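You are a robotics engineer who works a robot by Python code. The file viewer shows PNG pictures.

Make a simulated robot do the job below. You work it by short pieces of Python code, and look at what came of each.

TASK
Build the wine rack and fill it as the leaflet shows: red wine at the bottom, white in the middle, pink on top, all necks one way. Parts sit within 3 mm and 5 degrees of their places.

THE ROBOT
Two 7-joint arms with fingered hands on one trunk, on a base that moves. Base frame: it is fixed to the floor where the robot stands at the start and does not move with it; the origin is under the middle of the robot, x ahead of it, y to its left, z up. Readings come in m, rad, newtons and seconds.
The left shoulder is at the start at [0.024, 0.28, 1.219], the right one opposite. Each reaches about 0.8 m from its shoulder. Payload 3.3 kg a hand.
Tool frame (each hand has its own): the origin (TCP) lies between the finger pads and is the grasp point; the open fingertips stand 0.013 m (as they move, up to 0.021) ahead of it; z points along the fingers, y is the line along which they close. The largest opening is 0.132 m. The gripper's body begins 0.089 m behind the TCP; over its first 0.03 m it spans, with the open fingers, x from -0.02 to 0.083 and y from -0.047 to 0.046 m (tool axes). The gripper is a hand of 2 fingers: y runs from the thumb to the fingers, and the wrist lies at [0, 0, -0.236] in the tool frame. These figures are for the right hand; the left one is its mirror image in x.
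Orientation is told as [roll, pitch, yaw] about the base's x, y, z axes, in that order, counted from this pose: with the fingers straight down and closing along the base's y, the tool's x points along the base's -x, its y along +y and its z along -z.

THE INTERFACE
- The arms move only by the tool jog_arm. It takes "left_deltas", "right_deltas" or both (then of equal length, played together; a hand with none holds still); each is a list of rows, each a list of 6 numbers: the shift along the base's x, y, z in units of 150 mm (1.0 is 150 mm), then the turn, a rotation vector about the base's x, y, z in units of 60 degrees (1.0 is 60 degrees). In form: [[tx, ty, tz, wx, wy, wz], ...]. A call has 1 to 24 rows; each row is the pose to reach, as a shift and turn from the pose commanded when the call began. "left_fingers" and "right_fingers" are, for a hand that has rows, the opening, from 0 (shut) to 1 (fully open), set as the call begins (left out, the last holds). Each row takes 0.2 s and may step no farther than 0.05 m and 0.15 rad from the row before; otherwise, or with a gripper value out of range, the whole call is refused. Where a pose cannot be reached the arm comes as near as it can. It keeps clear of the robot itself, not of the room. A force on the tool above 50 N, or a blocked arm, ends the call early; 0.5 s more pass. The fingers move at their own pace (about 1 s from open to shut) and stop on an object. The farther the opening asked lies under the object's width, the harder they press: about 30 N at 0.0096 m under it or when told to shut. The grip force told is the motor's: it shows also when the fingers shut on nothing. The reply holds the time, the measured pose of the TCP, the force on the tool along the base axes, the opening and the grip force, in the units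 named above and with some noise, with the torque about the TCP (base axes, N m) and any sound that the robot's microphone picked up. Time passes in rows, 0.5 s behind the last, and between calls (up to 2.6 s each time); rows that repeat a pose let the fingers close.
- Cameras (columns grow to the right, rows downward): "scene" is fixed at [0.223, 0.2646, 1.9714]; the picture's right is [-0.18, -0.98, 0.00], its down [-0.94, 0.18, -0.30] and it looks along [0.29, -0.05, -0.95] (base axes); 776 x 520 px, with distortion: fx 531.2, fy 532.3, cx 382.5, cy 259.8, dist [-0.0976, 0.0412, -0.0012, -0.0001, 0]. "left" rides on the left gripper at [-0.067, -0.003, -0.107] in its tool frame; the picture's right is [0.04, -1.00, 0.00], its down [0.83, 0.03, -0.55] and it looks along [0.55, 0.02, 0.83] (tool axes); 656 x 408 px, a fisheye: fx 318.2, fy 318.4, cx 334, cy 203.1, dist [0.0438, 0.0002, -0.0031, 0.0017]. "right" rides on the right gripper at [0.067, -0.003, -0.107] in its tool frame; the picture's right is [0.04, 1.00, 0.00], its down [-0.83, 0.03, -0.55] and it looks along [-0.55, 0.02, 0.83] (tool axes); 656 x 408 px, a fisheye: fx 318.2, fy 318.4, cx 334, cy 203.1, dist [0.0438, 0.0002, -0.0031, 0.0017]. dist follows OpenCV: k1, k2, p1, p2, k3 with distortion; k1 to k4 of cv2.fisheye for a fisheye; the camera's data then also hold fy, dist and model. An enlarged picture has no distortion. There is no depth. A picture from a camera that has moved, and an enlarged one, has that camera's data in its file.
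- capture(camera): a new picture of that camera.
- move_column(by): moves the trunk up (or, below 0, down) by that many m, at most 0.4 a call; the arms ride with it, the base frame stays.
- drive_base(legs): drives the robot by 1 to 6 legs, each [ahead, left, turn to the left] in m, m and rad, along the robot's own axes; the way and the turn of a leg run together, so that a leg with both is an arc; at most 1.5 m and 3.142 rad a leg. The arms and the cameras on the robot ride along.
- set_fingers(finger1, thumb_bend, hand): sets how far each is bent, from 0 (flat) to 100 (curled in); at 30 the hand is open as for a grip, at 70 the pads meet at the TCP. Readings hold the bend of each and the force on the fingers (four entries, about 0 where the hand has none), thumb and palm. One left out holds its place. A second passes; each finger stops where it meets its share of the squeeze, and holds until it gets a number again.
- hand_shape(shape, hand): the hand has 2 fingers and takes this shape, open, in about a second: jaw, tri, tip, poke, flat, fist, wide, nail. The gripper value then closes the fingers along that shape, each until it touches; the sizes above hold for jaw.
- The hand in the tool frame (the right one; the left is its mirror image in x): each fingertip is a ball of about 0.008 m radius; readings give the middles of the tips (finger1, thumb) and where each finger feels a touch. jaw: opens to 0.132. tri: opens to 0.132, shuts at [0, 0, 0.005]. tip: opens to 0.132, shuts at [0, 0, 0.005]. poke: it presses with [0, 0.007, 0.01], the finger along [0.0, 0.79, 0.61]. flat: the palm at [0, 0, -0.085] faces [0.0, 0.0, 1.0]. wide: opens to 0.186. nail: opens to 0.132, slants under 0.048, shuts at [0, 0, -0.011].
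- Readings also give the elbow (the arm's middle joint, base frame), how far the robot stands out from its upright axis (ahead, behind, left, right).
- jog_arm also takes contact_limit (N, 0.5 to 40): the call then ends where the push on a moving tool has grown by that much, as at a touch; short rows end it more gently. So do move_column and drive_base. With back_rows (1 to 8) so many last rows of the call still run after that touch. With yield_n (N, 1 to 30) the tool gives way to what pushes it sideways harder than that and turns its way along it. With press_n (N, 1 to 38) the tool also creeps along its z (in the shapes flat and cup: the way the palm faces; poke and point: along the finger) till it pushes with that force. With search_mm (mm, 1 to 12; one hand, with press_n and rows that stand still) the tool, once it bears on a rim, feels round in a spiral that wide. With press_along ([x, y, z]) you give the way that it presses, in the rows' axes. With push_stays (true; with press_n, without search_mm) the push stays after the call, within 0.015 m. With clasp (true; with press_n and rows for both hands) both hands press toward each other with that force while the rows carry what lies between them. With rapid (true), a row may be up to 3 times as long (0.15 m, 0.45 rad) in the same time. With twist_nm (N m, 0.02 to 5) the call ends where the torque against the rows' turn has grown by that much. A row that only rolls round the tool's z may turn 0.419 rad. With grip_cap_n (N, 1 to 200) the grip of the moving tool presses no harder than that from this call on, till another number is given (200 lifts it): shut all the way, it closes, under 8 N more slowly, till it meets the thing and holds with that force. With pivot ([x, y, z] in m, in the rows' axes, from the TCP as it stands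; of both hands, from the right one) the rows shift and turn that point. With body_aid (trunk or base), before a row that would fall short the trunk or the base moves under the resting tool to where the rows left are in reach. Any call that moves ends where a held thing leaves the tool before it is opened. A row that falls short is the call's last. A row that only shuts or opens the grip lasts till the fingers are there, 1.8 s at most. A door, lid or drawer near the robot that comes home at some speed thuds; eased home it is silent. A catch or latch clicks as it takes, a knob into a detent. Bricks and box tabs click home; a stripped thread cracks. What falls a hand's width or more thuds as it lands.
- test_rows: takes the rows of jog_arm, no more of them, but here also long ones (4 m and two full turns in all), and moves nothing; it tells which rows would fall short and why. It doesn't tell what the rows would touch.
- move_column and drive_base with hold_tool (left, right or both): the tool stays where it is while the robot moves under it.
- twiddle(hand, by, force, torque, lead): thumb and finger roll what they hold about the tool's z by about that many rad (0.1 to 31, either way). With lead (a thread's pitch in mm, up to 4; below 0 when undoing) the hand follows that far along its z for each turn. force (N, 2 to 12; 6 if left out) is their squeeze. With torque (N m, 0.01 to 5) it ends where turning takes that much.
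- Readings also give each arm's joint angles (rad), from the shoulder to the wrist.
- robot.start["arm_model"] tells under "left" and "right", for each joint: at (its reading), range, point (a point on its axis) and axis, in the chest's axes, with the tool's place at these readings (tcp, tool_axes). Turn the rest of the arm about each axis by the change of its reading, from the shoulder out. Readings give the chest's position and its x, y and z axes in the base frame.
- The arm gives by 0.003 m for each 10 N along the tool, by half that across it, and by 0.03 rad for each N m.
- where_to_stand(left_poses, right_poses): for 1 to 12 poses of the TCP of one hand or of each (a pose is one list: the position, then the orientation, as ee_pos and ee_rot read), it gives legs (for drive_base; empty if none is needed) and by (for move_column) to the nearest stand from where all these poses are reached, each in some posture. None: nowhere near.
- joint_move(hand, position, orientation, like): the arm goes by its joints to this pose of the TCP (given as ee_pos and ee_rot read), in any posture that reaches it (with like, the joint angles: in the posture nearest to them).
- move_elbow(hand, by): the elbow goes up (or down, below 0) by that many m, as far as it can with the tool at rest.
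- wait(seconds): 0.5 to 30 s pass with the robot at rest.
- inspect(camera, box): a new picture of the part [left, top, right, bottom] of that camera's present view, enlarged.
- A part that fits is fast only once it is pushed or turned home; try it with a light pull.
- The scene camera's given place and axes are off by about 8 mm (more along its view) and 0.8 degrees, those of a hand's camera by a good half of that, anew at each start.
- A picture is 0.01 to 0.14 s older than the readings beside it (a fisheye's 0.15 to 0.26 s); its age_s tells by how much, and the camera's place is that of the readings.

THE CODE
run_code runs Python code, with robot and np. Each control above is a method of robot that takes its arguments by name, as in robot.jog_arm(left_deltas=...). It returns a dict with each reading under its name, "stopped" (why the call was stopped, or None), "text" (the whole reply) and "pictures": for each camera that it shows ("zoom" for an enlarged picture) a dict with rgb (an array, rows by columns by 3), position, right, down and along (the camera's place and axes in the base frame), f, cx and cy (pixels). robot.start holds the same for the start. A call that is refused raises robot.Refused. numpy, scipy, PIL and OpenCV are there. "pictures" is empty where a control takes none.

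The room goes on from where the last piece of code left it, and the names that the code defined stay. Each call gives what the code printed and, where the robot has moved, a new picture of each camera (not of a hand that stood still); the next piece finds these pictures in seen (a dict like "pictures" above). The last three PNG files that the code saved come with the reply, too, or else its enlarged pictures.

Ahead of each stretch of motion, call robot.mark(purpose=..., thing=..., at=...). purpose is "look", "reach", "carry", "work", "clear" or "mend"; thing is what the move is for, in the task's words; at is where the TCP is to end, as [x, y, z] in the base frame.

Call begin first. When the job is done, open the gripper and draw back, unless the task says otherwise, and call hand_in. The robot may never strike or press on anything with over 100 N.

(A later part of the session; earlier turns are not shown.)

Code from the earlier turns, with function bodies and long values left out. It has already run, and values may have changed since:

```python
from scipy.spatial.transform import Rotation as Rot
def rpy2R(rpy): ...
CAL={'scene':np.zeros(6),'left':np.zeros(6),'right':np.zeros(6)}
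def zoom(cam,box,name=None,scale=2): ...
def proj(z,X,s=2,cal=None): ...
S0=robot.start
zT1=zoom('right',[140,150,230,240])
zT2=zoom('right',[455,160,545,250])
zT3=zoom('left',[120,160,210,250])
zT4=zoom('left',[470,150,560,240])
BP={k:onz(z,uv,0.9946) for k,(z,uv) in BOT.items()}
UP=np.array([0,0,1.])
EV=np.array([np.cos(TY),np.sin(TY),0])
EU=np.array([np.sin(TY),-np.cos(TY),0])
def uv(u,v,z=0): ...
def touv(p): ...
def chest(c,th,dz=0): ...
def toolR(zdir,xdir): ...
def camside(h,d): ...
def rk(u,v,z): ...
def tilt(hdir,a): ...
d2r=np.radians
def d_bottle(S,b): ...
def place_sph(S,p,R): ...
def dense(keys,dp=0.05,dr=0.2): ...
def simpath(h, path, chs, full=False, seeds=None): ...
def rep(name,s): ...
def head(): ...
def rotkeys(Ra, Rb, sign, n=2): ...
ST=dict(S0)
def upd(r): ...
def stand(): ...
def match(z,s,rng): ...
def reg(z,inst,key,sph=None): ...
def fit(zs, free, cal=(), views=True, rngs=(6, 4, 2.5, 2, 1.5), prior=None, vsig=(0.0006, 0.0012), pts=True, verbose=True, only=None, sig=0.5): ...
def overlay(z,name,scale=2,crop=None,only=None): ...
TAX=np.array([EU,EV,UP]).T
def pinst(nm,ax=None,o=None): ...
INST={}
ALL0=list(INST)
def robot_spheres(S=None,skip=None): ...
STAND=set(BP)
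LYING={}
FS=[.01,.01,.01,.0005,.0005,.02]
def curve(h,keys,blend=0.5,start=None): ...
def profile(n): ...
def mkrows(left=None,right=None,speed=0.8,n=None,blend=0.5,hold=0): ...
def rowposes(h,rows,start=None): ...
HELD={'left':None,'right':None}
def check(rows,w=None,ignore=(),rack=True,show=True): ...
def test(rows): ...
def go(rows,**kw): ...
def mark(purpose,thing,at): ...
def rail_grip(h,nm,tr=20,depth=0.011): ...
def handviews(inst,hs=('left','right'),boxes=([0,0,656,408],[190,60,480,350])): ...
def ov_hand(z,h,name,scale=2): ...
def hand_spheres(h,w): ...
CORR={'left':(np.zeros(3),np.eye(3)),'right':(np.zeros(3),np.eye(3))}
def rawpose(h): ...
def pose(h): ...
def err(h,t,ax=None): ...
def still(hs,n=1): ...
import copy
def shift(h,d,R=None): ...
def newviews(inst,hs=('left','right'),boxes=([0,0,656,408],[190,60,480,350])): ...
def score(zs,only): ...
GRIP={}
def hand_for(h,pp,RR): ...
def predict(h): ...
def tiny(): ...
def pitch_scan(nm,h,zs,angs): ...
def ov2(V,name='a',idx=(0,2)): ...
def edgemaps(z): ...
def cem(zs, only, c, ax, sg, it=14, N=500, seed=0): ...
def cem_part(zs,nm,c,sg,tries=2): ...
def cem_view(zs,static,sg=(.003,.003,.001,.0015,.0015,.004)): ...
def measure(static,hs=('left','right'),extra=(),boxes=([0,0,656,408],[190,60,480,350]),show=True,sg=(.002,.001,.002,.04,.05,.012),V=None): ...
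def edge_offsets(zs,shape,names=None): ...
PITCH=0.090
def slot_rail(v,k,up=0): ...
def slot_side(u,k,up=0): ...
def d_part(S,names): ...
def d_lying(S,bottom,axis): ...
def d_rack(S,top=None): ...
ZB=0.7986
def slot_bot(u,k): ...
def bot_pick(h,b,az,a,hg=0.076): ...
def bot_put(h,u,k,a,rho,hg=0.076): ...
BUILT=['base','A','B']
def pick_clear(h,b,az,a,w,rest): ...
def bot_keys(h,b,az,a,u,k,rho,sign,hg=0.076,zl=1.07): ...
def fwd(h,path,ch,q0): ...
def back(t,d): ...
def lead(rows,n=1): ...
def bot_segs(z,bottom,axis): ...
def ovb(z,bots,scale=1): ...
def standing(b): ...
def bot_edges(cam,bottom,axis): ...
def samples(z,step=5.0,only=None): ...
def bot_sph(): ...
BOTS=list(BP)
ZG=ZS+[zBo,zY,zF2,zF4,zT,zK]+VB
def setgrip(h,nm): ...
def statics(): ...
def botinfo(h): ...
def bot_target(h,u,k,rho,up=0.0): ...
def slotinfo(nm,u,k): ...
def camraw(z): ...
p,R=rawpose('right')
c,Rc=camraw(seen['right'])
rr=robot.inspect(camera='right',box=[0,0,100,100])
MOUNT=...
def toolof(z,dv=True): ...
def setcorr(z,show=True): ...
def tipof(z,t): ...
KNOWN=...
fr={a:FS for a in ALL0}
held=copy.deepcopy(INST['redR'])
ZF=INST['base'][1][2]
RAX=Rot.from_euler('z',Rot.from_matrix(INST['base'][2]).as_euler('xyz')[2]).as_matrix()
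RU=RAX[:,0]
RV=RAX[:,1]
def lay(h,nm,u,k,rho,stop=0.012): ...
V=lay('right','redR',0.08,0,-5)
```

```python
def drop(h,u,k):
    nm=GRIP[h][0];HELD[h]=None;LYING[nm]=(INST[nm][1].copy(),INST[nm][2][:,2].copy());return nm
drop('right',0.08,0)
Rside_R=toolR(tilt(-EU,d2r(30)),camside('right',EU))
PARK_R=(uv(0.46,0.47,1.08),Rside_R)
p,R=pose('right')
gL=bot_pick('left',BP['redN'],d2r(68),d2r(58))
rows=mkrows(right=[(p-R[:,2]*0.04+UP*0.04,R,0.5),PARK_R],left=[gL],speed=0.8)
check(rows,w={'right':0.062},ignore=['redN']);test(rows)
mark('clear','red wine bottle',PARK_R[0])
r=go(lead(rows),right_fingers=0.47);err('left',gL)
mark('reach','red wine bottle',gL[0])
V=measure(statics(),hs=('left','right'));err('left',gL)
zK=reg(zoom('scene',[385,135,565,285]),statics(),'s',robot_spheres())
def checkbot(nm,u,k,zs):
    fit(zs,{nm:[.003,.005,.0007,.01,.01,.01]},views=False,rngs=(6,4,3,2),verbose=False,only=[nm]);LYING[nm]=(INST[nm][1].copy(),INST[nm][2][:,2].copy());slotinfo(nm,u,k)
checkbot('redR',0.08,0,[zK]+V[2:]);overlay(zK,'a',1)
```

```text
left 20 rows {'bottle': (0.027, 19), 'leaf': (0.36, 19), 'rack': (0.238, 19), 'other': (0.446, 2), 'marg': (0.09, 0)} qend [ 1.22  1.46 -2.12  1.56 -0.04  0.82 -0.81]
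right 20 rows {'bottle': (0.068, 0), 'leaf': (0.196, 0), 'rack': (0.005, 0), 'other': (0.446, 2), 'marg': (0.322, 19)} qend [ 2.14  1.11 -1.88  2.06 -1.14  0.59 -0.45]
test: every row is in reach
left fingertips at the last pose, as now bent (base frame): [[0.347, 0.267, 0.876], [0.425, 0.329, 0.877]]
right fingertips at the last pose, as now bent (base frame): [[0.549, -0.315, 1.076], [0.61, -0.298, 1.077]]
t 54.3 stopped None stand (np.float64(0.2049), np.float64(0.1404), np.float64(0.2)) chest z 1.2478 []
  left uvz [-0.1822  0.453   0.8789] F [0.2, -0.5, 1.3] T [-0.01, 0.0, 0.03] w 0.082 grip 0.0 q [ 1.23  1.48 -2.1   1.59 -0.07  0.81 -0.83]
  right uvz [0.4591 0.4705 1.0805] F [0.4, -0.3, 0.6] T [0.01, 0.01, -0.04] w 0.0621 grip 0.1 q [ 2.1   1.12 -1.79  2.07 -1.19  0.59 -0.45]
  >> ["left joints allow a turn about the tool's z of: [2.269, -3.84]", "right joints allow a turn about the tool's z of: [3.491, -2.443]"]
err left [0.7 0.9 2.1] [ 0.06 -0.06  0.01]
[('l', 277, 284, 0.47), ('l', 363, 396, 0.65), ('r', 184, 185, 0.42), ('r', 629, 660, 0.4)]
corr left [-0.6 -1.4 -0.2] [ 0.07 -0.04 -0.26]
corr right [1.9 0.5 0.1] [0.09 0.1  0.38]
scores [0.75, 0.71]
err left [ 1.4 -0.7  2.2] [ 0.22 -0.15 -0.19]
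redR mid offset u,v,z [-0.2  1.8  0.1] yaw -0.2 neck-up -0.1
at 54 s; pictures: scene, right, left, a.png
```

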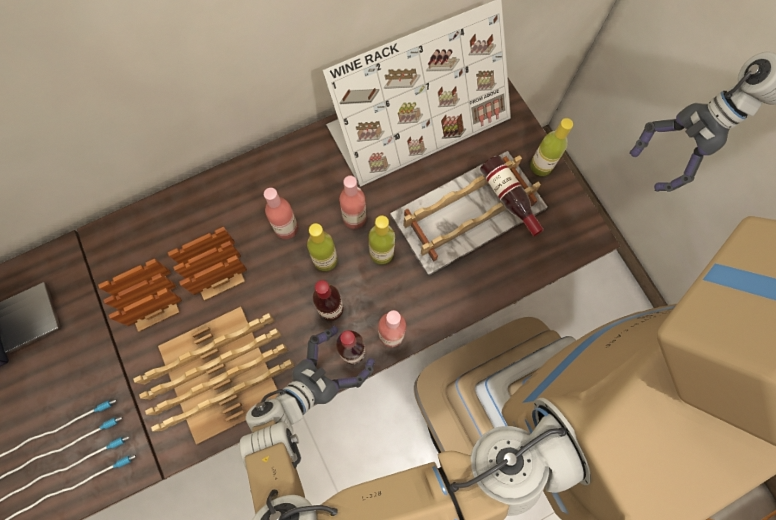

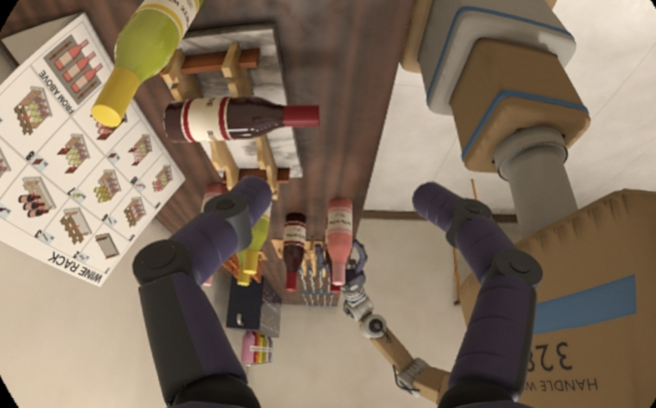

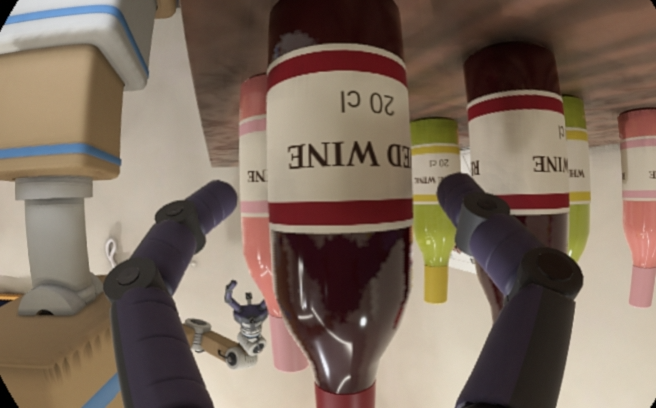

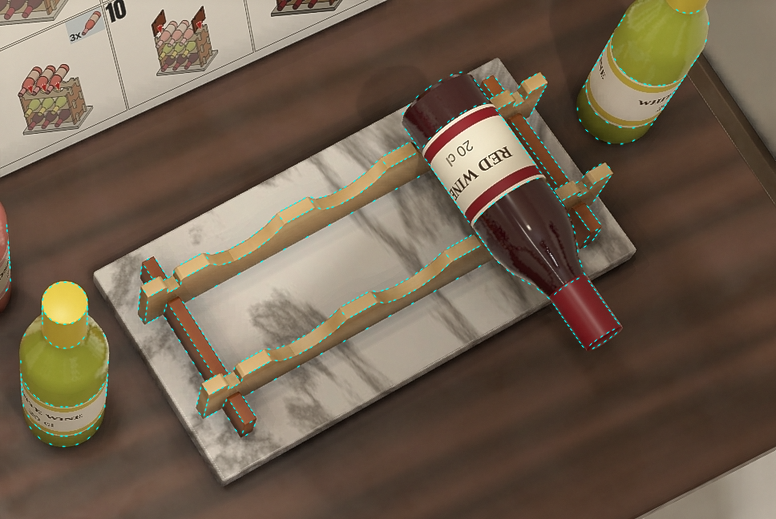

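```python
print('elbows',touv(np.array(ST['right_elbow'])),touv(np.array(ST['left_elbow'])))
def grab(h,nm):
    r=go(still([h],1),**{h+'_fingers':0});STAND.discard(nm);setgrip(h,nm)
    V=measure(statics(),hs=(h,),sg=(.002,.002,.002,.02,.02,1e-4),show=False);botinfo(h);tiny();return V
V=grab('left','redN')
def carry_keys(h,u,k,rho,sign,zl=1.09,up=0.04,mid=None,lift=(0,0)):
    t=bot_target(h,u,k,rho,up);p0,Ra=pose(h);f=rotkeys(Ra,t[1],sign);A=np.r_[p0[:2],zl]+uv(*lift);B=np.r_[t[0][:2],max(zl-0.03,t[0][2]+0.04)]
    return [(A+UP*0.02,f(0.03),(0.25,0.3)),(((A+B)/2+UP*0.025) if mid is None else mid,f(0.55)),(B,f(1.0),(0.4,0.6)),t]
keys=carry_keys('left',0,0,10,1)
rows=mkrows(left=keys,speed=0.9);check(rows);test(rows)
```

```text
elbows [0.7348 0.2938 1.3162] [-0.3671  0.2048  1.2183]
t 56.5 stopped None stand (np.float64(0.2049), np.float64(0.1404), np.float64(0.2)) chest z 1.2478 []
  left uvz [-0.181   0.4512  0.8786] F [-0.1, -0.4, 0.7] T [0.03, -0.03, -0.07] w 0.0498 grip 30.1 q [ 1.23  1.48 -2.1   1.59 -0.07  0.81 -0.83]
  >> ["left joints allow a turn about the tool's z of: [2.269, -3.84]"]
redN [-397.1 -145.8  -46.6] rot deg [-0.46  1.06 70.24]
redN grip height 76.4 axis offset [-1.7 -6.7 -2.4] angle to tool 58.6 side -1.3
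left 24 rows {'bottle': (0.041, 0), 'leaf': (0.147, 23), 'rack': (0.031, 23), 'heldrack': (0.028, 23), 'other': (0.213, 20), 'marg': (0.189, 15)} qend [ 1.7  -0.1  -2.02  1.56 -1.02 -0.45 -1.41]
test: every row is in reach
left fingertips at the last pose, as now bent (base frame): [[0.63, 0.001, 0.912], [0.65, -0.059, 0.923]]
at 57 s; pictures: scene, left, tiny.png
```

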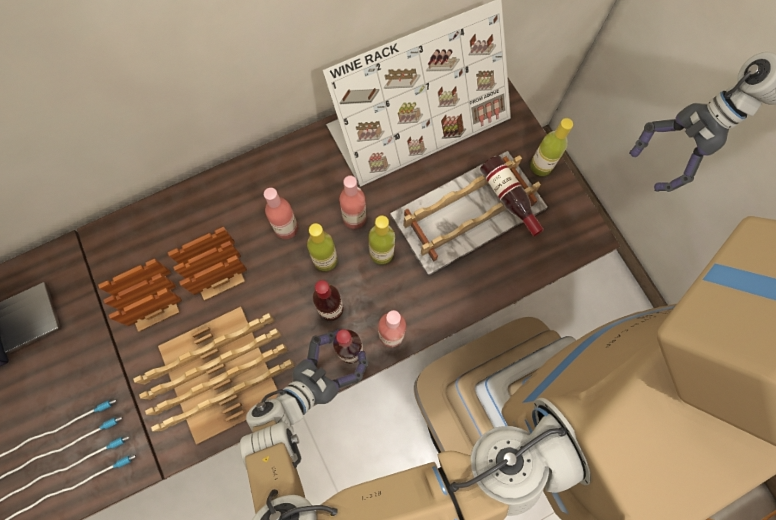

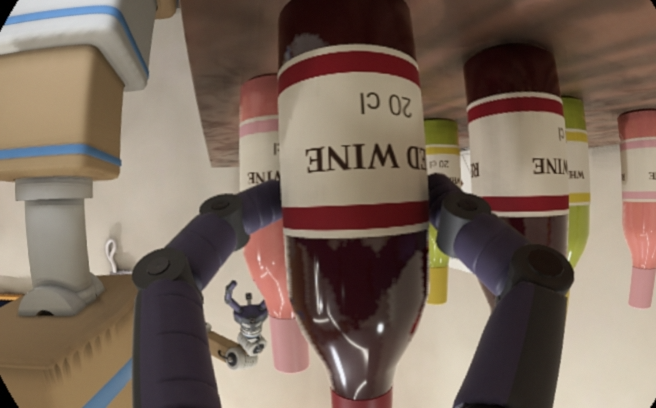

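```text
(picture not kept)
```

```python
print(ST['left_fingertips'],ST['left_finger forces'],ST['left_bend']);pinst('redN')
S=place_sph(hand_spheres('left',ST['left_width']),*pose('left'))
ov2(V,'a',(0,1))
zq=zoom('scene',[290,310,390,400],'b',1)
```

```text
[[0.0005, 0.0254, 0.0037], [-0.0003, -0.0388, 0.0042]] [27.2, 0.1, 0.1, 0.0, 28.0, 0.0] [60.0, 51.0]
redN [-183.2  456.3  798.6] rot deg [-0.46  1.06 73.44]
at 57 s; pictures: a.png, b.png
```

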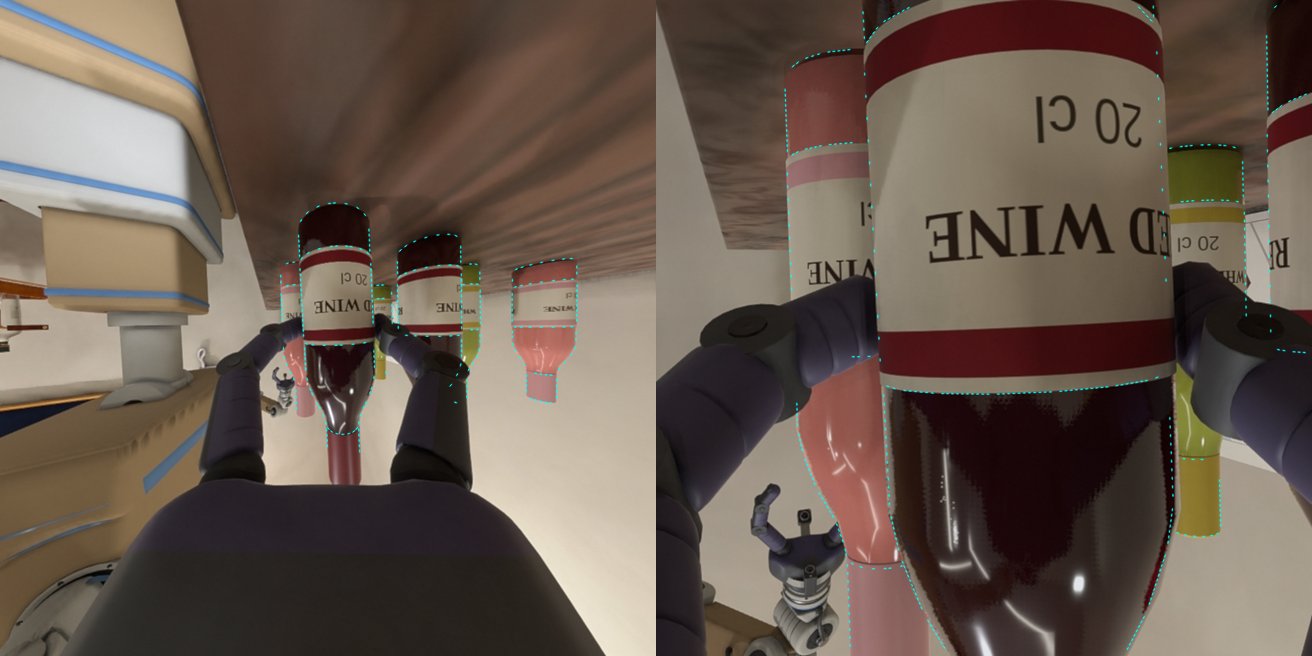

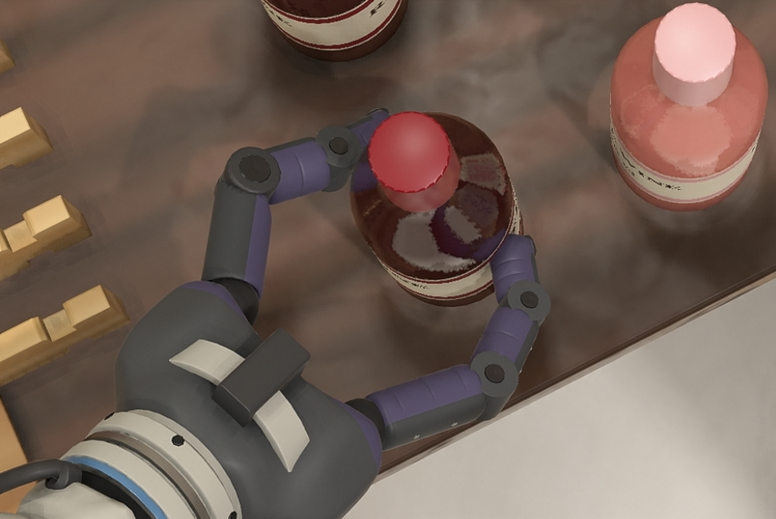

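```python
def slot_bot(u,k): return rk(u,0.0575,ZF+0.033+PITCH*k),-RV
mark('carry','red wine bottle',bot_target('left',0,0,10)[0])
r=go(rows)
def over(h,u,k):
    V=measure(statics(),hs=(h,),sg=(.003,.003,.003,.05,.05,1e-4),show=False);botinfo(h);slotinfo(GRIP[h][0],u,k);print(ST[h+'_fingertips']);return V
V=over('left',0,0);ov2(V,'a',(0,1))
```

```text
t 62.4 stopped None stand (np.float64(0.2049), np.float64(0.1404), np.float64(0.2)) chest z 1.2491 []
  left uvz [0.1988 0.6021 0.9192] F [0.8, 0.1, -3.4] T [-0.02, 0.0, 0.01] w 0.0487 grip 30.4 q [ 1.71 -0.1  -2.02  1.58 -1.02 -0.46 -1.39]
  >> ["left joints allow a turn about the tool's z of: [1.571, -4.712]"]
redN [ 2.2 59.7 71.7] rot deg [86.41 27.26 -2.54]
redN grip height 77.1 axis offset [-2.7 -6.1 -3.6] angle to tool 55.3 side -1.1
redN mid offset u,v,z [ 1.3  2.3 41.9] yaw -0.9 neck-up 3.2
[[0.0005, 0.0254, 0.0037], [-0.0003, -0.0378, 0.0044]]
at 62 s; pictures: scene, left, a.png
```

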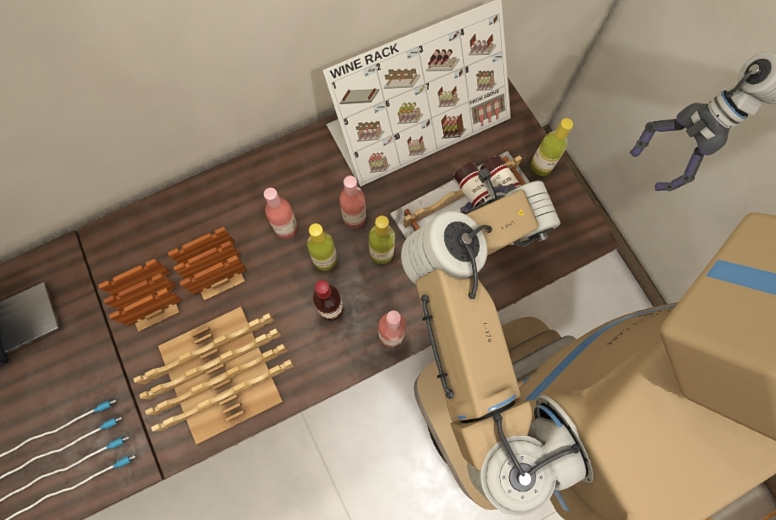

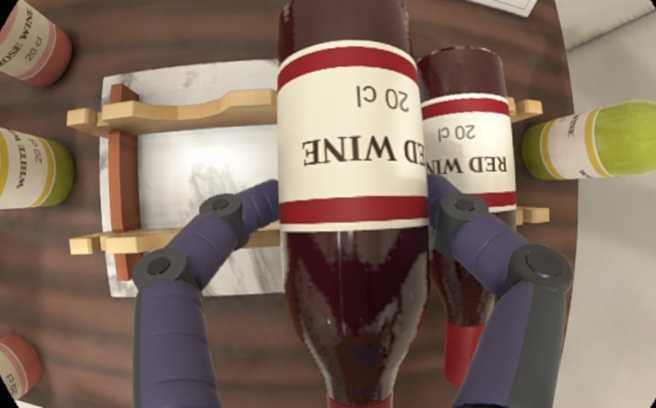

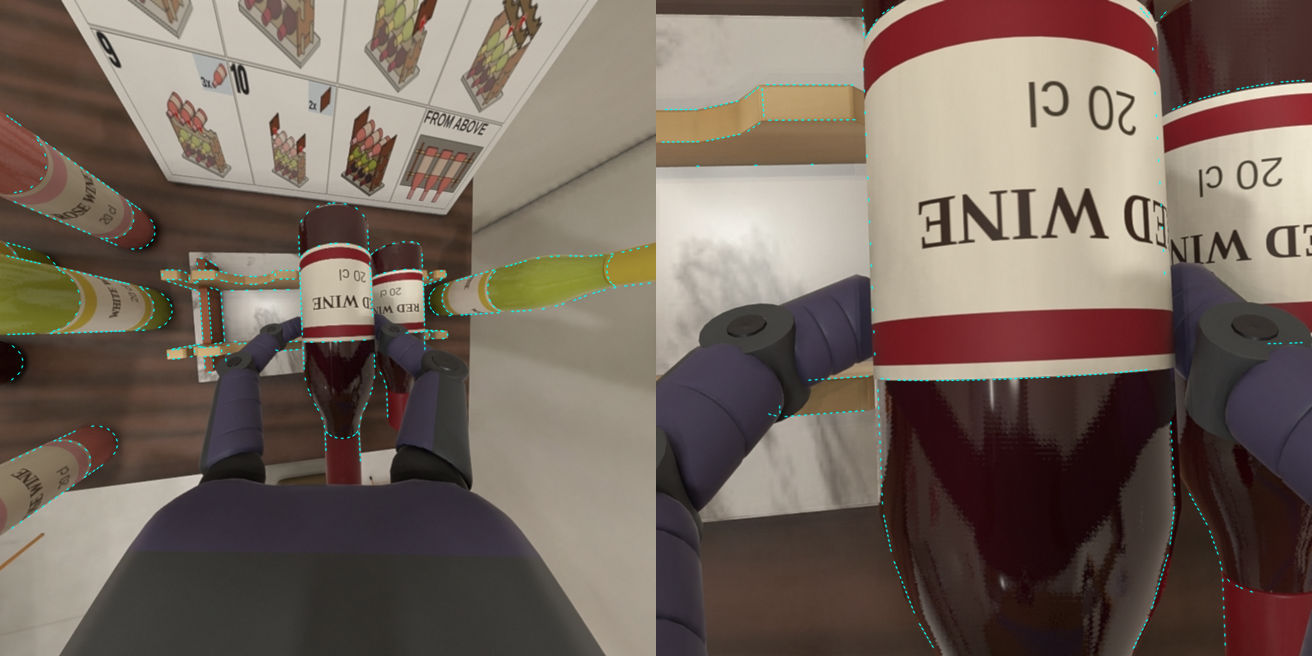

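```python
src=r'''
def hand_spheres(h,w):
    sx=-1 if h=='left' else 1;S=[];ws=w if isinstance(w,tuple) else (w,w)
    for sy,w in zip((1,-1),ws):
        k=(w-0.018)/0.114
        if sy>0: J=np.array([[0.032,-0.087,0.010],[0.046+0.010*k,-0.0435-0.0065*k,0.0095],[0.034+0.034*k,-0.0125-0.006*k,0.008],[0.0083+w/2,0.0045,0.0076]])
        else: J=np.array([[0.032,-0.087,0.011],[0.045+0.011*k,-0.0445-0.005*k,0.0105],[0.027+0.042*k,-0.016-0.002*k,0.0088],[0.0088+w/2,0.0045,0.0083]])
        for a,b in zip(J[:-1],J[1:]):
            for t in (0,0.25,0.5,0.75,1): c=a+(b-a)*t;S.append([0,sy*c[0],c[1],c[2]])
    S+=[[0,0.022,-0.108,0.026],[0,-0.022,-0.108,0.026],[0,0,-0.108,0.026],[0,0,-0.14,0.046],[0,0,-0.18,0.05],[0,0,-0.236,0.062],[sx*0.073,0,-0.115,0.02],[sx*0.062,0,-0.14,0.014]]
    return np.array(S)
def wnow(h): t=ST[h+'_fingertips'];return (2*(t[0][1]-0.0083),2*(-t[1][1]-0.0088))
def relw(h): return max(0.060,max(wnow(h))+0.015)
def rolls(h,u,k,rhos):
    for rho in rhos:
        t=bot_target(h,u,k,rho);o=[]
        for w in (wnow(h),relw(h)):
            S=place_sph(hand_spheres(h,w),*t);o.append((round(1000*d_part(S,BUILT),1),round(1000*min([9]+[d_lying(S,*v) for v in LYING.values()]),1)))
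        print('rho',rho,'(parts,bottles) held/open',[tuple(map(float,x)) for x in o],'relw',round(relw(h),3))
'''
open('lib10.py','w').write(src);exec(src)
rolls('left',0,0,(0,4,7,10))
```

```text
rho 0 (parts,bottles) held/open [(3.8, 10.3), (3.7, 4.3)] relw 0.073
rho 4 (parts,bottles) held/open [(4.1, 11.4), (3.8, 4.8)] relw 0.073
rho 7 (parts,bottles) held/open [(3.0, 12.0), (2.4, 5.0)] relw 0.073
rho 10 (parts,bottles) held/open [(1.4, 12.4), (1.0, 5.1)] relw 0.073
at 62 s; pictures: none, as the robot has not moved
```

```python
def lay(h,u,k,rho,stop=0.010):
    nm=GRIP[h][0]
    t1=bot_target(h,u,k,rho,stop);rows=mkrows(**{h:[t1]},speed=0.4);go(rows)
    t0=bot_target(h,u,k,rho,-0.003);rows=mkrows(**{h:[t0]},n=3);go(rows,contact_limit=4.5)
    V=measure(statics(),hs=(h,),sg=(.002,.002,.002,.02,.02,1e-4),show=False);botinfo(h);slotinfo(nm,u,k);tiny();return V
V=lay('left',0,0,6)
```

```text
t 63.2 stopped None stand (np.float64(0.2049), np.float64(0.1404), np.float64(0.2)) chest z 1.2491 []
  left uvz [0.2    0.6022 0.8857] F [0.7, 0.0, -4.1] T [-0.01, 0.0, -0.01] w 0.0487 grip 30.1 q [ 1.63 -0.21 -2.1   1.48 -1.07 -0.53 -1.35]
  >> ["left joints allow a turn about the tool's z of: [0.698, -6.283]"]
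t 64.2 stopped None stand (np.float64(0.2049), np.float64(0.1404), np.float64(0.2)) chest z 1.2501 []
  left uvz [0.1996 0.6005 0.8752] F [1.3, -0.3, -1.2] T [0.02, -0.02, 0.01] w 0.0487 grip 29.9 q [ 1.59 -0.2  -2.09  1.47 -1.04 -0.56 -1.39]
  >> ["left joints allow a turn about the tool's z of: [0.873, -6.283]"]
redN [-0.  57.5 33.2] rot deg [89.73 30.19 -0.41]
redN grip height 77.1 axis offset [-2.8 -6.3 -3.8] angle to tool 55.2 side -1.1
redN mid offset u,v,z [-0.3 -0.   0.4] yaw -0.3 neck-up 0.2
at 64 s; pictures: scene, left, tiny.png
```

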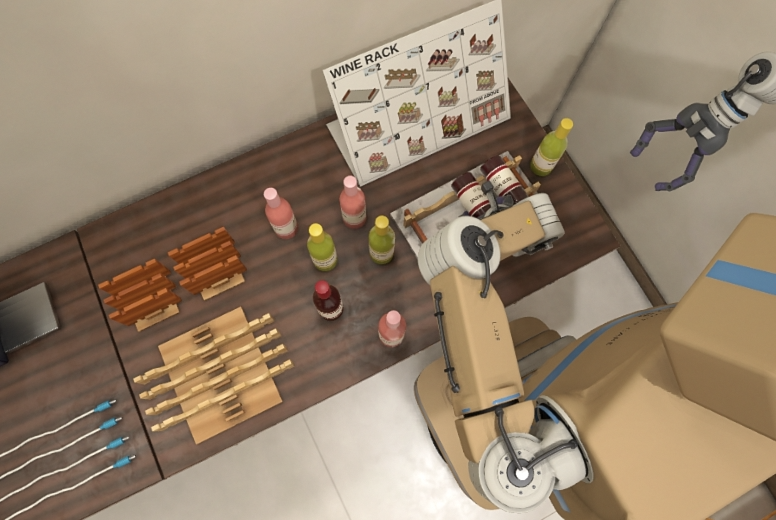

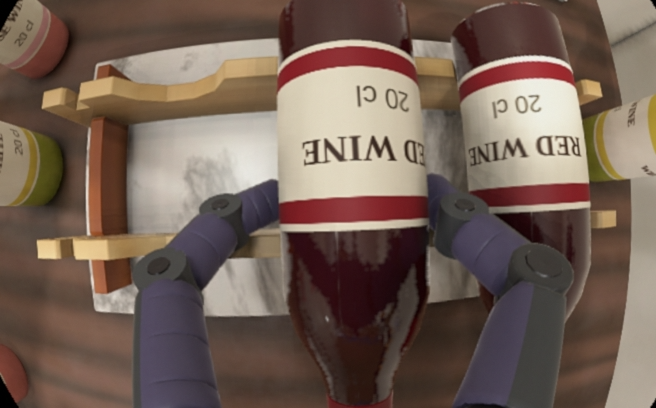

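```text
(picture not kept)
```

```python
def leave_keys(h,g,sign,zl=1.07,bk=0.09,side=0.0):
    p,R=pose(h);f=rotkeys(R,g[1],sign);pre=back(g,bk);A=p-R[:,2]*0.02+UP*0.055+RU*side;B=np.r_[(pre[0]-g[1][:,2]*0.03)[:2],zl];A2=np.r_[A[:2],max(zl,A[2]+0.02)]
    return [(A,R,(0.3,0.5)),(A2*0.8+B*0.2+UP*0.01,f(0.25)),(B+UP*0.01,f(0.9),(0.4,0.5)),pre]
w=relw('left');drop('left',0,0)
gL=bot_pick('left',BP['redM'],d2r(60),d2r(58),0.0755)
rows=mkrows(left=leave_keys('left',gL,-1),speed=0.9,hold=0,n=23);check(rows,w={'left':w});test(rows)
```

```text
left 23 rows {'bottle': (0.053, 22), 'leaf': (0.204, 0), 'rack': (0.005, 0), 'other': (0.21, 0), 'marg': (0.22, 0)} qend [ 1.31  1.42 -2.    1.29 -0.14  0.98 -0.68]
test: every row is in reach
left fingertips at the last pose, as now bent (base frame): [[0.414, 0.367, 0.92], [0.457, 0.413, 0.92]]
at 64 s; pictures: scene
```

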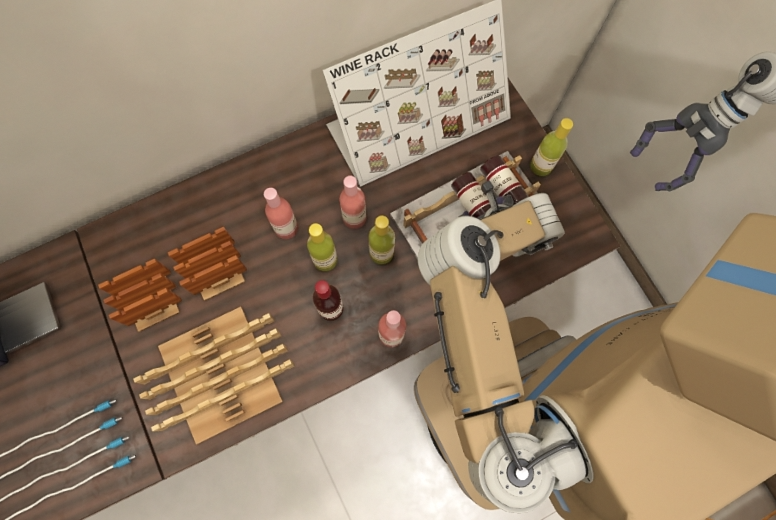

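```python
mark('reach','red wine bottle',gL[0])
r=go(lead(rows),left_fingers=w/0.132)
V=measure(statics(),hs=('left',));err('left',back(gL,0.09))
zK=reg(zoom('scene',[385,135,565,285]),statics(),'s',robot_spheres());checkbot('redN',0,0,[zK]);checkbot('redR',0.08,0,[zK])
def target_bot(h,V,nm):
    fit(V,{nm:[.003,.003,.0003,.0003,.0003,1e-4]},views=False,rngs=(6,4,3,2),verbose=False,only=[nm]);print(nm,'moved',((INST[nm][1]-BP[nm])[:2]*1000).round(1));return INST[nm][1]
b=target_bot('left',V,'redM')
gL=bot_pick('left',b,d2r(60),d2r(58),0.0755)
rows=mkrows(left=[gL],n=5);check(rows,ignore=['redM']);r=go(rows);err('left',gL)
V=grab('left','redM');print(ST['left_fingertips'])
keys=carry_keys('left',-0.08,0,6,1)
rows=mkrows(left=keys,speed=0.9);check(rows);test(rows)
```

```text
t 70.4 stopped None stand (np.float64(0.2049), np.float64(0.1404), np.float64(0.2)) chest z 1.2485 []
  left uvz [-0.2528  0.5225  0.9221] F [-0.6, 0.6, -0.6] T [0.02, 0.01, -0.02] w 0.0733 grip 0.0 q [ 1.23  1.45 -1.87  1.32 -0.24  0.96 -0.74]
  >> ["left joints allow a turn about the tool's z of: [2.443, -3.84]"]
[('l', 760, 765, 0.44), ('l', 611, 635, 0.61)]
corr left [-0.2 -1.7 -1.2] [ 0.02 -0.08 -0.19]
scores [0.75]
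err left [-3.3 -1.2 -3.9] [-0.24  0.12 -0.09]
redN mid offset u,v,z [ 0.2 -0.5 -0.5] yaw -0.0 neck-up -0.1
redR mid offset u,v,z [-0.3  1.5  0.7] yaw -0.7 neck-up 0.5
redM moved [-0.3  0.2]
left 5 rows {'bottle': (0.056, 4), 'leaf': (0.289, 4), 'rack': (0.205, 4), 'other': (0.599, 4), 'marg': (0.7, 0)} qend [ 1.08  1.25 -1.82  1.3  -0.06  0.79 -0.62]
t 72.6 stopped None stand (np.float64(0.2049), np.float64(0.1404), np.float64(0.2)) chest z 1.2522 []
  left uvz [-0.1818  0.558   0.8775] F [0.3, 0.1, 0.2] T [0.01, -0.01, 0.01] w 0.0733 grip 0.1 q [ 1.1   1.26 -1.87  1.35 -0.02  0.76 -0.6 ]
  >> ["left joints allow a turn about the tool's z of: [2.618, -4.538]"]
err left [ 3.2 -0.5  1.3] [ 0.12 -0.13 -0.09]
t 74.5 stopped None stand (np.float64(0.2049), np.float64(0.1404), np.float64(0.2)) chest z 1.2522 []
  left uvz [-0.1814  0.5584  0.8774] F [1.4, -0.7, 0.4] T [0.02, -0.03, -0.05] w 0.0482 grip 30.3 q [ 1.1   1.26 -1.87  1.35 -0.02  0.76 -0.6 ]
  >> ["left joints allow a turn about the tool's z of: [2.618, -4.538]"]
redM [-390.  -43.  -47.] rot deg [ 0.28  0.55 70.24]
redM grip height 76.0 axis offset [-1.5 -1.7 -2.4] angle to tool 58.8 side -0.4
[[0.0, 0.0299, 0.005], [-0.0001, -0.0336, 0.0038]]
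left 24 rows {'bottle': (0.038, 13), 'leaf': (0.151, 23), 'rack': (0.029, 23), 'heldrack': (0.028, 23), 'other': (0.282, 20), 'marg': (0.277, 18)} qend [ 1.76  0.05 -2.1   1.76 -1.03 -0.47 -1.38]
test: every row is in reach
left fingertips at the last pose, as now bent (base frame): [[0.603, 0.078, 0.913], [0.623, 0.018, 0.921]]
at 75 s; pictures: scene, left, tiny.png
```

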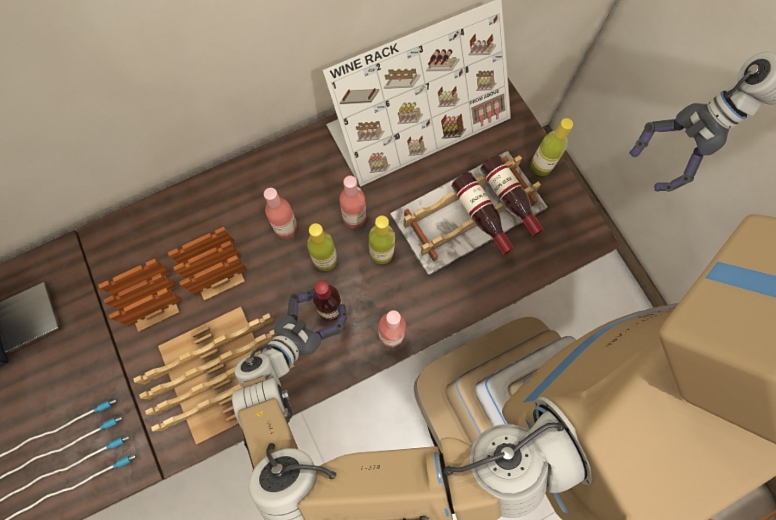

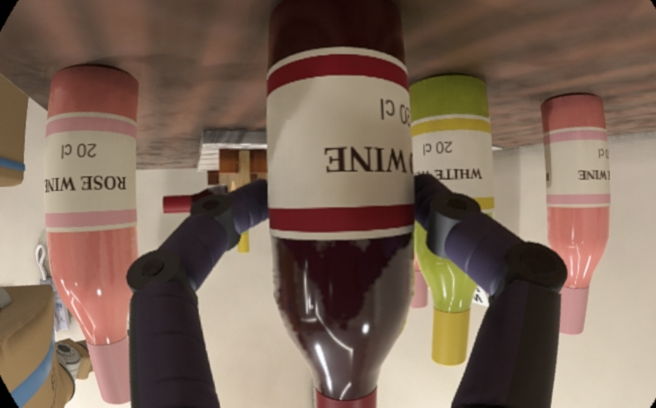

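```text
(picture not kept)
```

```python
mark('carry','red wine bottle',bot_target('left',-0.08,0,6)[0])
r=go(rows)
V=over('left',-0.08,0);rolls('left',-0.08,0,(3,6,9));tiny()
```

```text
t 80.3 stopped None stand (np.float64(0.2049), np.float64(0.1404), np.float64(0.2)) chest z 1.2536 []
  left uvz [0.1238 0.5978 0.9172] F [0.5, -0.1, -2.9] T [0.04, 0.02, -0.04] w 0.0479 grip 29.9 q [ 1.73  0.08 -2.04  1.77 -1.08 -0.51 -1.39]
  >> ["left joints allow a turn about the tool's z of: [1.92, -4.538]"]
redM [-79.3  59.   71.6] rot deg [87.6  40.11 -2.07]
redM grip height 76.3 axis offset [-1.4 -0.9 -2.1] angle to tool 56.9 side 0.1
redM mid offset u,v,z [ 0.2  1.6 40.4] yaw -0.5 neck-up 1.8
[[0.0, 0.0299, 0.005], [-0.0001, -0.0336, 0.0038]]
rho 3 (parts,bottles) held/open [(6.1, 10.5), (5.8, 4.2)] relw 0.065
rho 6 (parts,bottles) held/open [(5.0, 11.4), (4.4, 4.7)] relw 0.065
rho 9 (parts,bottles) held/open [(3.8, 12.1), (3.0, 5.0)] relw 0.065
at 80 s; pictures: scene, left, tiny.png
```

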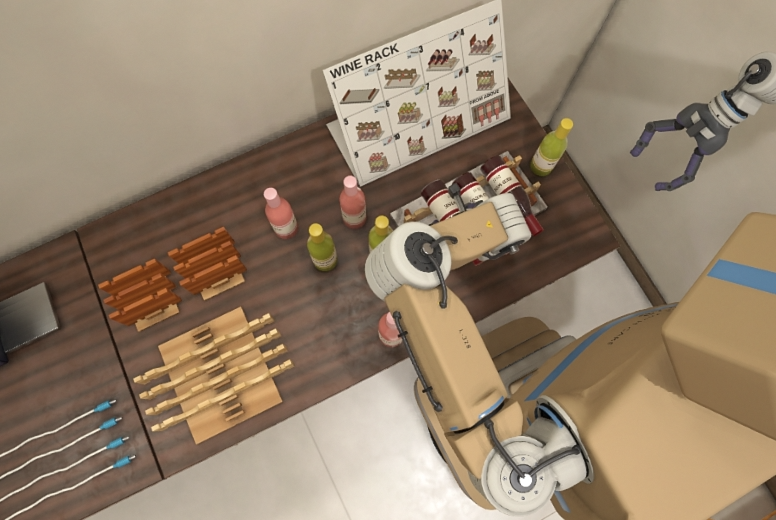

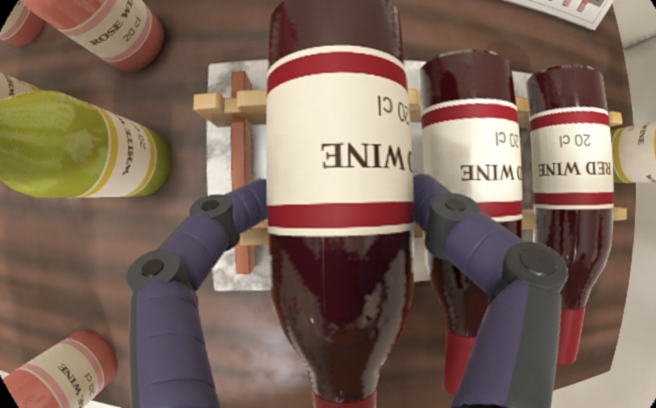

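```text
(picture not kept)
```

```python
V=lay('left',-0.08,0,6)
def side_grip(h,nm,ts,depth=0.010):
    k,p,R=INST[nm];s=1 if h=='left' else -1;ex=R[:,0]*[1,1,0];ex/=np.linalg.norm(ex)
    Rt=toolR(tilt(s*ex,d2r(ts)),camside(h,-s*ex));return p-UP*depth-0.0045*Rt[:,2],Rt
def pick_side(h,nm,ts):
    p,R=side_grip(h,nm,ts);s=1 if h=='left' else -1
    return dense([(p+UP*0.2-EV*0.1-s*EU*0.04,R),(p+UP*0.06,R),(p,R)],0.08)
G=[(th,cu,cv,dz) for th in (-10,-5,0) for cu in (-0.31,) for cv in (0.20,0.23,0.26) for dz in (-0.1,-0.03,0.035)]
CH=[chest((g[1],g[2]),d2r(g[0]),g[3]) for g in G];head()
for i in (1,2,3):
    for ts in (15,25): rep('L%d t%d'%(i,ts),simpath('left',pick_side('left','L%d'%i,ts),CH))
    for ts in (25,32): rep('R%d t%d'%(i,ts),simpath('right',pick_side('right','R%d'%i,ts),CH))
for i in (1,2,3):
    for ts in (25,32,38): print(i,ts,round(d_bottle(place_sph(hand_spheres('right',0.015),*side_grip('right','R%d'%i,ts)),BP['pinkL']),3),end='; ')
```

```text
t 81.3 stopped None stand (np.float64(0.2049), np.float64(0.1404), np.float64(0.2)) chest z 1.2536 []
  left uvz [0.1242 0.598  0.8887] F [0.0, 0.2, -4.6] T [-0.01, -0.02, 0.01] w 0.0479 grip 30.4 q [ 1.65  0.05 -2.09  1.74 -1.04 -0.61 -1.39]
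  >> ["left joints allow a turn about the tool's z of: [1.92, -4.712]"]
t 82.3 stopped None stand (np.float64(0.2049), np.float64(0.1404), np.float64(0.2)) chest z 1.2537 []
  left uvz [0.1268 0.5986 0.8797] F [-1.1, 1.5, 0.3] T [-0.03, 0.01, 0.0] w 0.0479 grip 29.8 q [ 1.62  0.04 -2.11  1.71 -1.01 -0.63 -1.41]
  >> ["left joints allow a turn about the tool's z of: [1.92, -4.887]"]
redM [-80.9  56.6  33.9] rot deg [91.06 39.47  0.85]
redM grip height 76.0 axis offset [-1.7 -1.1 -2.6] angle to tool 57.5 side -0.1
redM mid offset u,v,z [-0.7 -0.9  0.1] yaw 0.2 neck-up -0.8
                           -10 -10 -10 -10 -10 -10 -10 -10 -10  -5  -5  -5  -5  -5  -5  -5  -5  -5   0   0   0   0   0   0   0   0   0
                           -31 -31 -31 -31 -31 -31 -31 -31 -31 -31 -31 -31 -31 -31 -31 -31 -31 -31 -31 -31 -31 -31 -31 -31 -31 -31 -31
                            20  20  20  23  23  23  26  26  26  20  20  20  23  23  23  26  26  26  20  20  20  23  23  23  26  26  26
                           -10  -3   3 -10  -3   3 -10  -3   3 -10  -3   3 -10  -3   3 -10  -3   3 -10  -3   3 -10  -3   3 -10  -3   3
L1 t15                       .   .   .   2  15   4  23  25  28   .   7  -2  18  21  24  18  23  27  13  16  20  13  18  23  12  18  23
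L1 t25                       .   .   .  14  21   3  30  34  33   6  13  -4  26  30  31  24  30  37  20  24  27  18  24  32  16  23  31
R1 t25                      33  34  18  43  43  39  49  48  46  12   6   .  26  25  19  35  34  31   .   .   .   7   5   .  19  17  12
R1 t32                      46  44  33  50  48  47  53  51  49  29  22  -2  40  39  33  48  46  43   1 -18   .  22  19   4  33  31  25
L2 t15                       .   .   .   .   .   .   .   8  -1   .   .   .   .   0   .  15  20  23   .   .   .   8  15  18  13  18  23
L2 t25                       .   .   .   .   .   .   9  14  -5   .   .   .   1   6   .  23  29  27   .  -1   .  17  24  19  18  25  32
R2 t25                       0  -7   .  31  29  10  42  42  37   .   .   .   6  -1   .  23  23  14   .   .   .   .   .   .   5   2   .
R2 t32                      18   9 -22  44  43  26  49  48  47 -21   .   .  24  14 -14  38  37  30   .   .   .  -9   .   .  20  16  -5
L3 t15                       .   .   .   .   .   .   .   .   .   .   .   .   .   .   .   .   .   .   .   .   .   .   .   .   1  14  10
L3 t25                       .   .   .   .   .   .   .   .   .   .   .   .   .   .   .   .  -1   .   .   .   .   .   .   .  14  23  10
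R3 t25                       .   .   .  -7   .   .  26  22   1   .   .   .   .   .   .   0   .   .   .   .   .   .   .   .   .   .   .
R3 t32                       .   .   .  10   0   .  43  38  18   .   .   .   .   .   .  16   6   .   .   .   .   .   .   .   .   .   .
1 25 0.047; 1 32 0.037; 1 38 0.029; 2 25 0.033; 2 32 0.021; 2 38 0.012; 3 25 0.035; 3 32 0.023; 3 38 0.014;
at 82 s; pictures: scene, left, tiny.png
```

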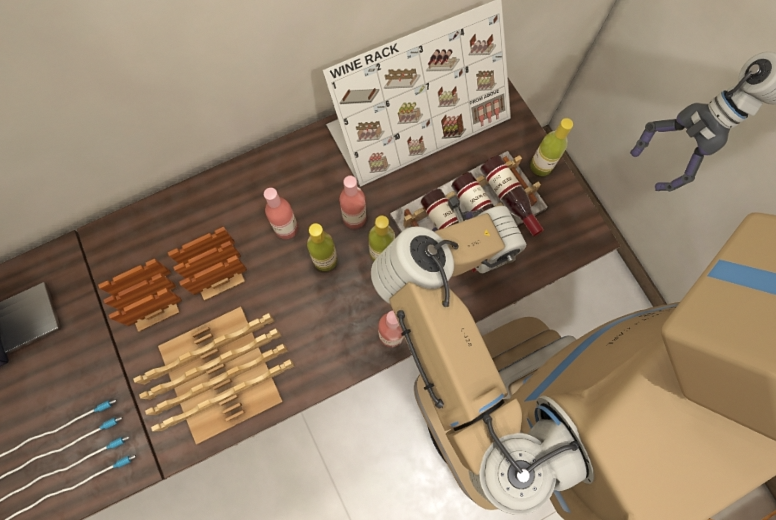

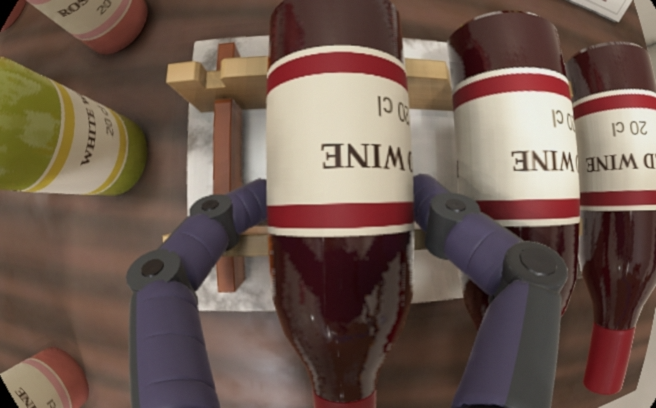

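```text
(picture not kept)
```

```python
w=relw('left');drop('left',-0.08,0)
def carry_frame(frm,to):
    # maps a pose at the stand 'to' to the same pose on the robot at the stand 'frm'
    Q=Rot.from_euler('z',d2r(to[2]-frm[2])).as_matrix();a=uv(to[0],to[1]);b=uv(frm[0],frm[1])
    return lambda t:(b+Q@(t[0]-a),Q@t[1])
PST=(-0.305,0.235,-5)
gL=side_grip('left','L1',25);gR=side_grip('right','R1',30)
trav=carry_frame(stand(),PST)((gL[0]+UP*0.20-EV*0.06-EU*0.02,gL[1]))
p,R=pose('left');f=rotkeys(R,trav[1],-1)
rows=mkrows(left=[(p-R[:,2]*0.02+UP*0.06,R,(0.3,0.5)),(p+UP*0.19-EU*0.03,f(0.4)),trav],speed=0.85);check(rows,w={'left':w});rt=test(rows)
assert 'every row' in rt['text']
mark('clear','red wine bottle',trav[0])
r=go(lead(rows),left_fingers=w/0.132)
V=measure(statics(),hs=('left','right'))
zK=reg(zoom('scene',[385,135,565,285]),statics(),'s',robot_spheres())
for nm,u in (('redM',-0.08),('redN',0),('redR',0.08)): checkbot(nm,u,0,[zK]+V)
overlay(zK,'a',1)
```

```text
left 18 rows {'bottle': (0.072, 0), 'leaf': (0.207, 0), 'rack': (0.006, 0), 'other': (0.282, 0), 'marg': (0.215, 14)} qend [ 2.02  0.58 -1.93  1.33 -1.23  0.72 -0.8 ]
test: every row is in reach
left fingertips at the last pose, as now bent (base frame): [[0.54, 0.17, 1.081], [0.603, 0.183, 1.082]]
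t 87.8 stopped None stand (np.float64(0.2049), np.float64(0.1404), np.float64(0.2)) chest z 1.2518 []
  left uvz [-0.0122  0.5944  1.0849] F [-0.6, -0.2, 0.1] T [0.02, -0.01, 0.0] w 0.0651 grip 0.0 q [ 2.04  0.59 -1.94  1.36 -1.22  0.72 -0.76]
  >> ["left joints allow a turn about the tool's z of: [2.618, -3.84]"]
[('l', 313, 314, 0.55), ('l', 482, 488, 0.6), ('r', 164, 166, 0.45), ('r', 696, 729, 0.5)]
corr left [-0.8  0.3 -0.1] [ 0.1   0.02 -0.1 ]
corr right [ 1.6 -0.5 -0.4] [-0.08  0.08  0.06]
scores [0.72, 0.64]
redM mid offset u,v,z [-0.6 -0.8  0.4] yaw -0.1 neck-up -0.0
redN mid offset u,v,z [-0.3 -1.1  0.6] yaw 0.1 neck-up -0.2
redR mid offset u,v,z [-0.2  2.   0.7] yaw -0.4 neck-up -0.1
at 88 s; pictures: scene, left, a.png
```

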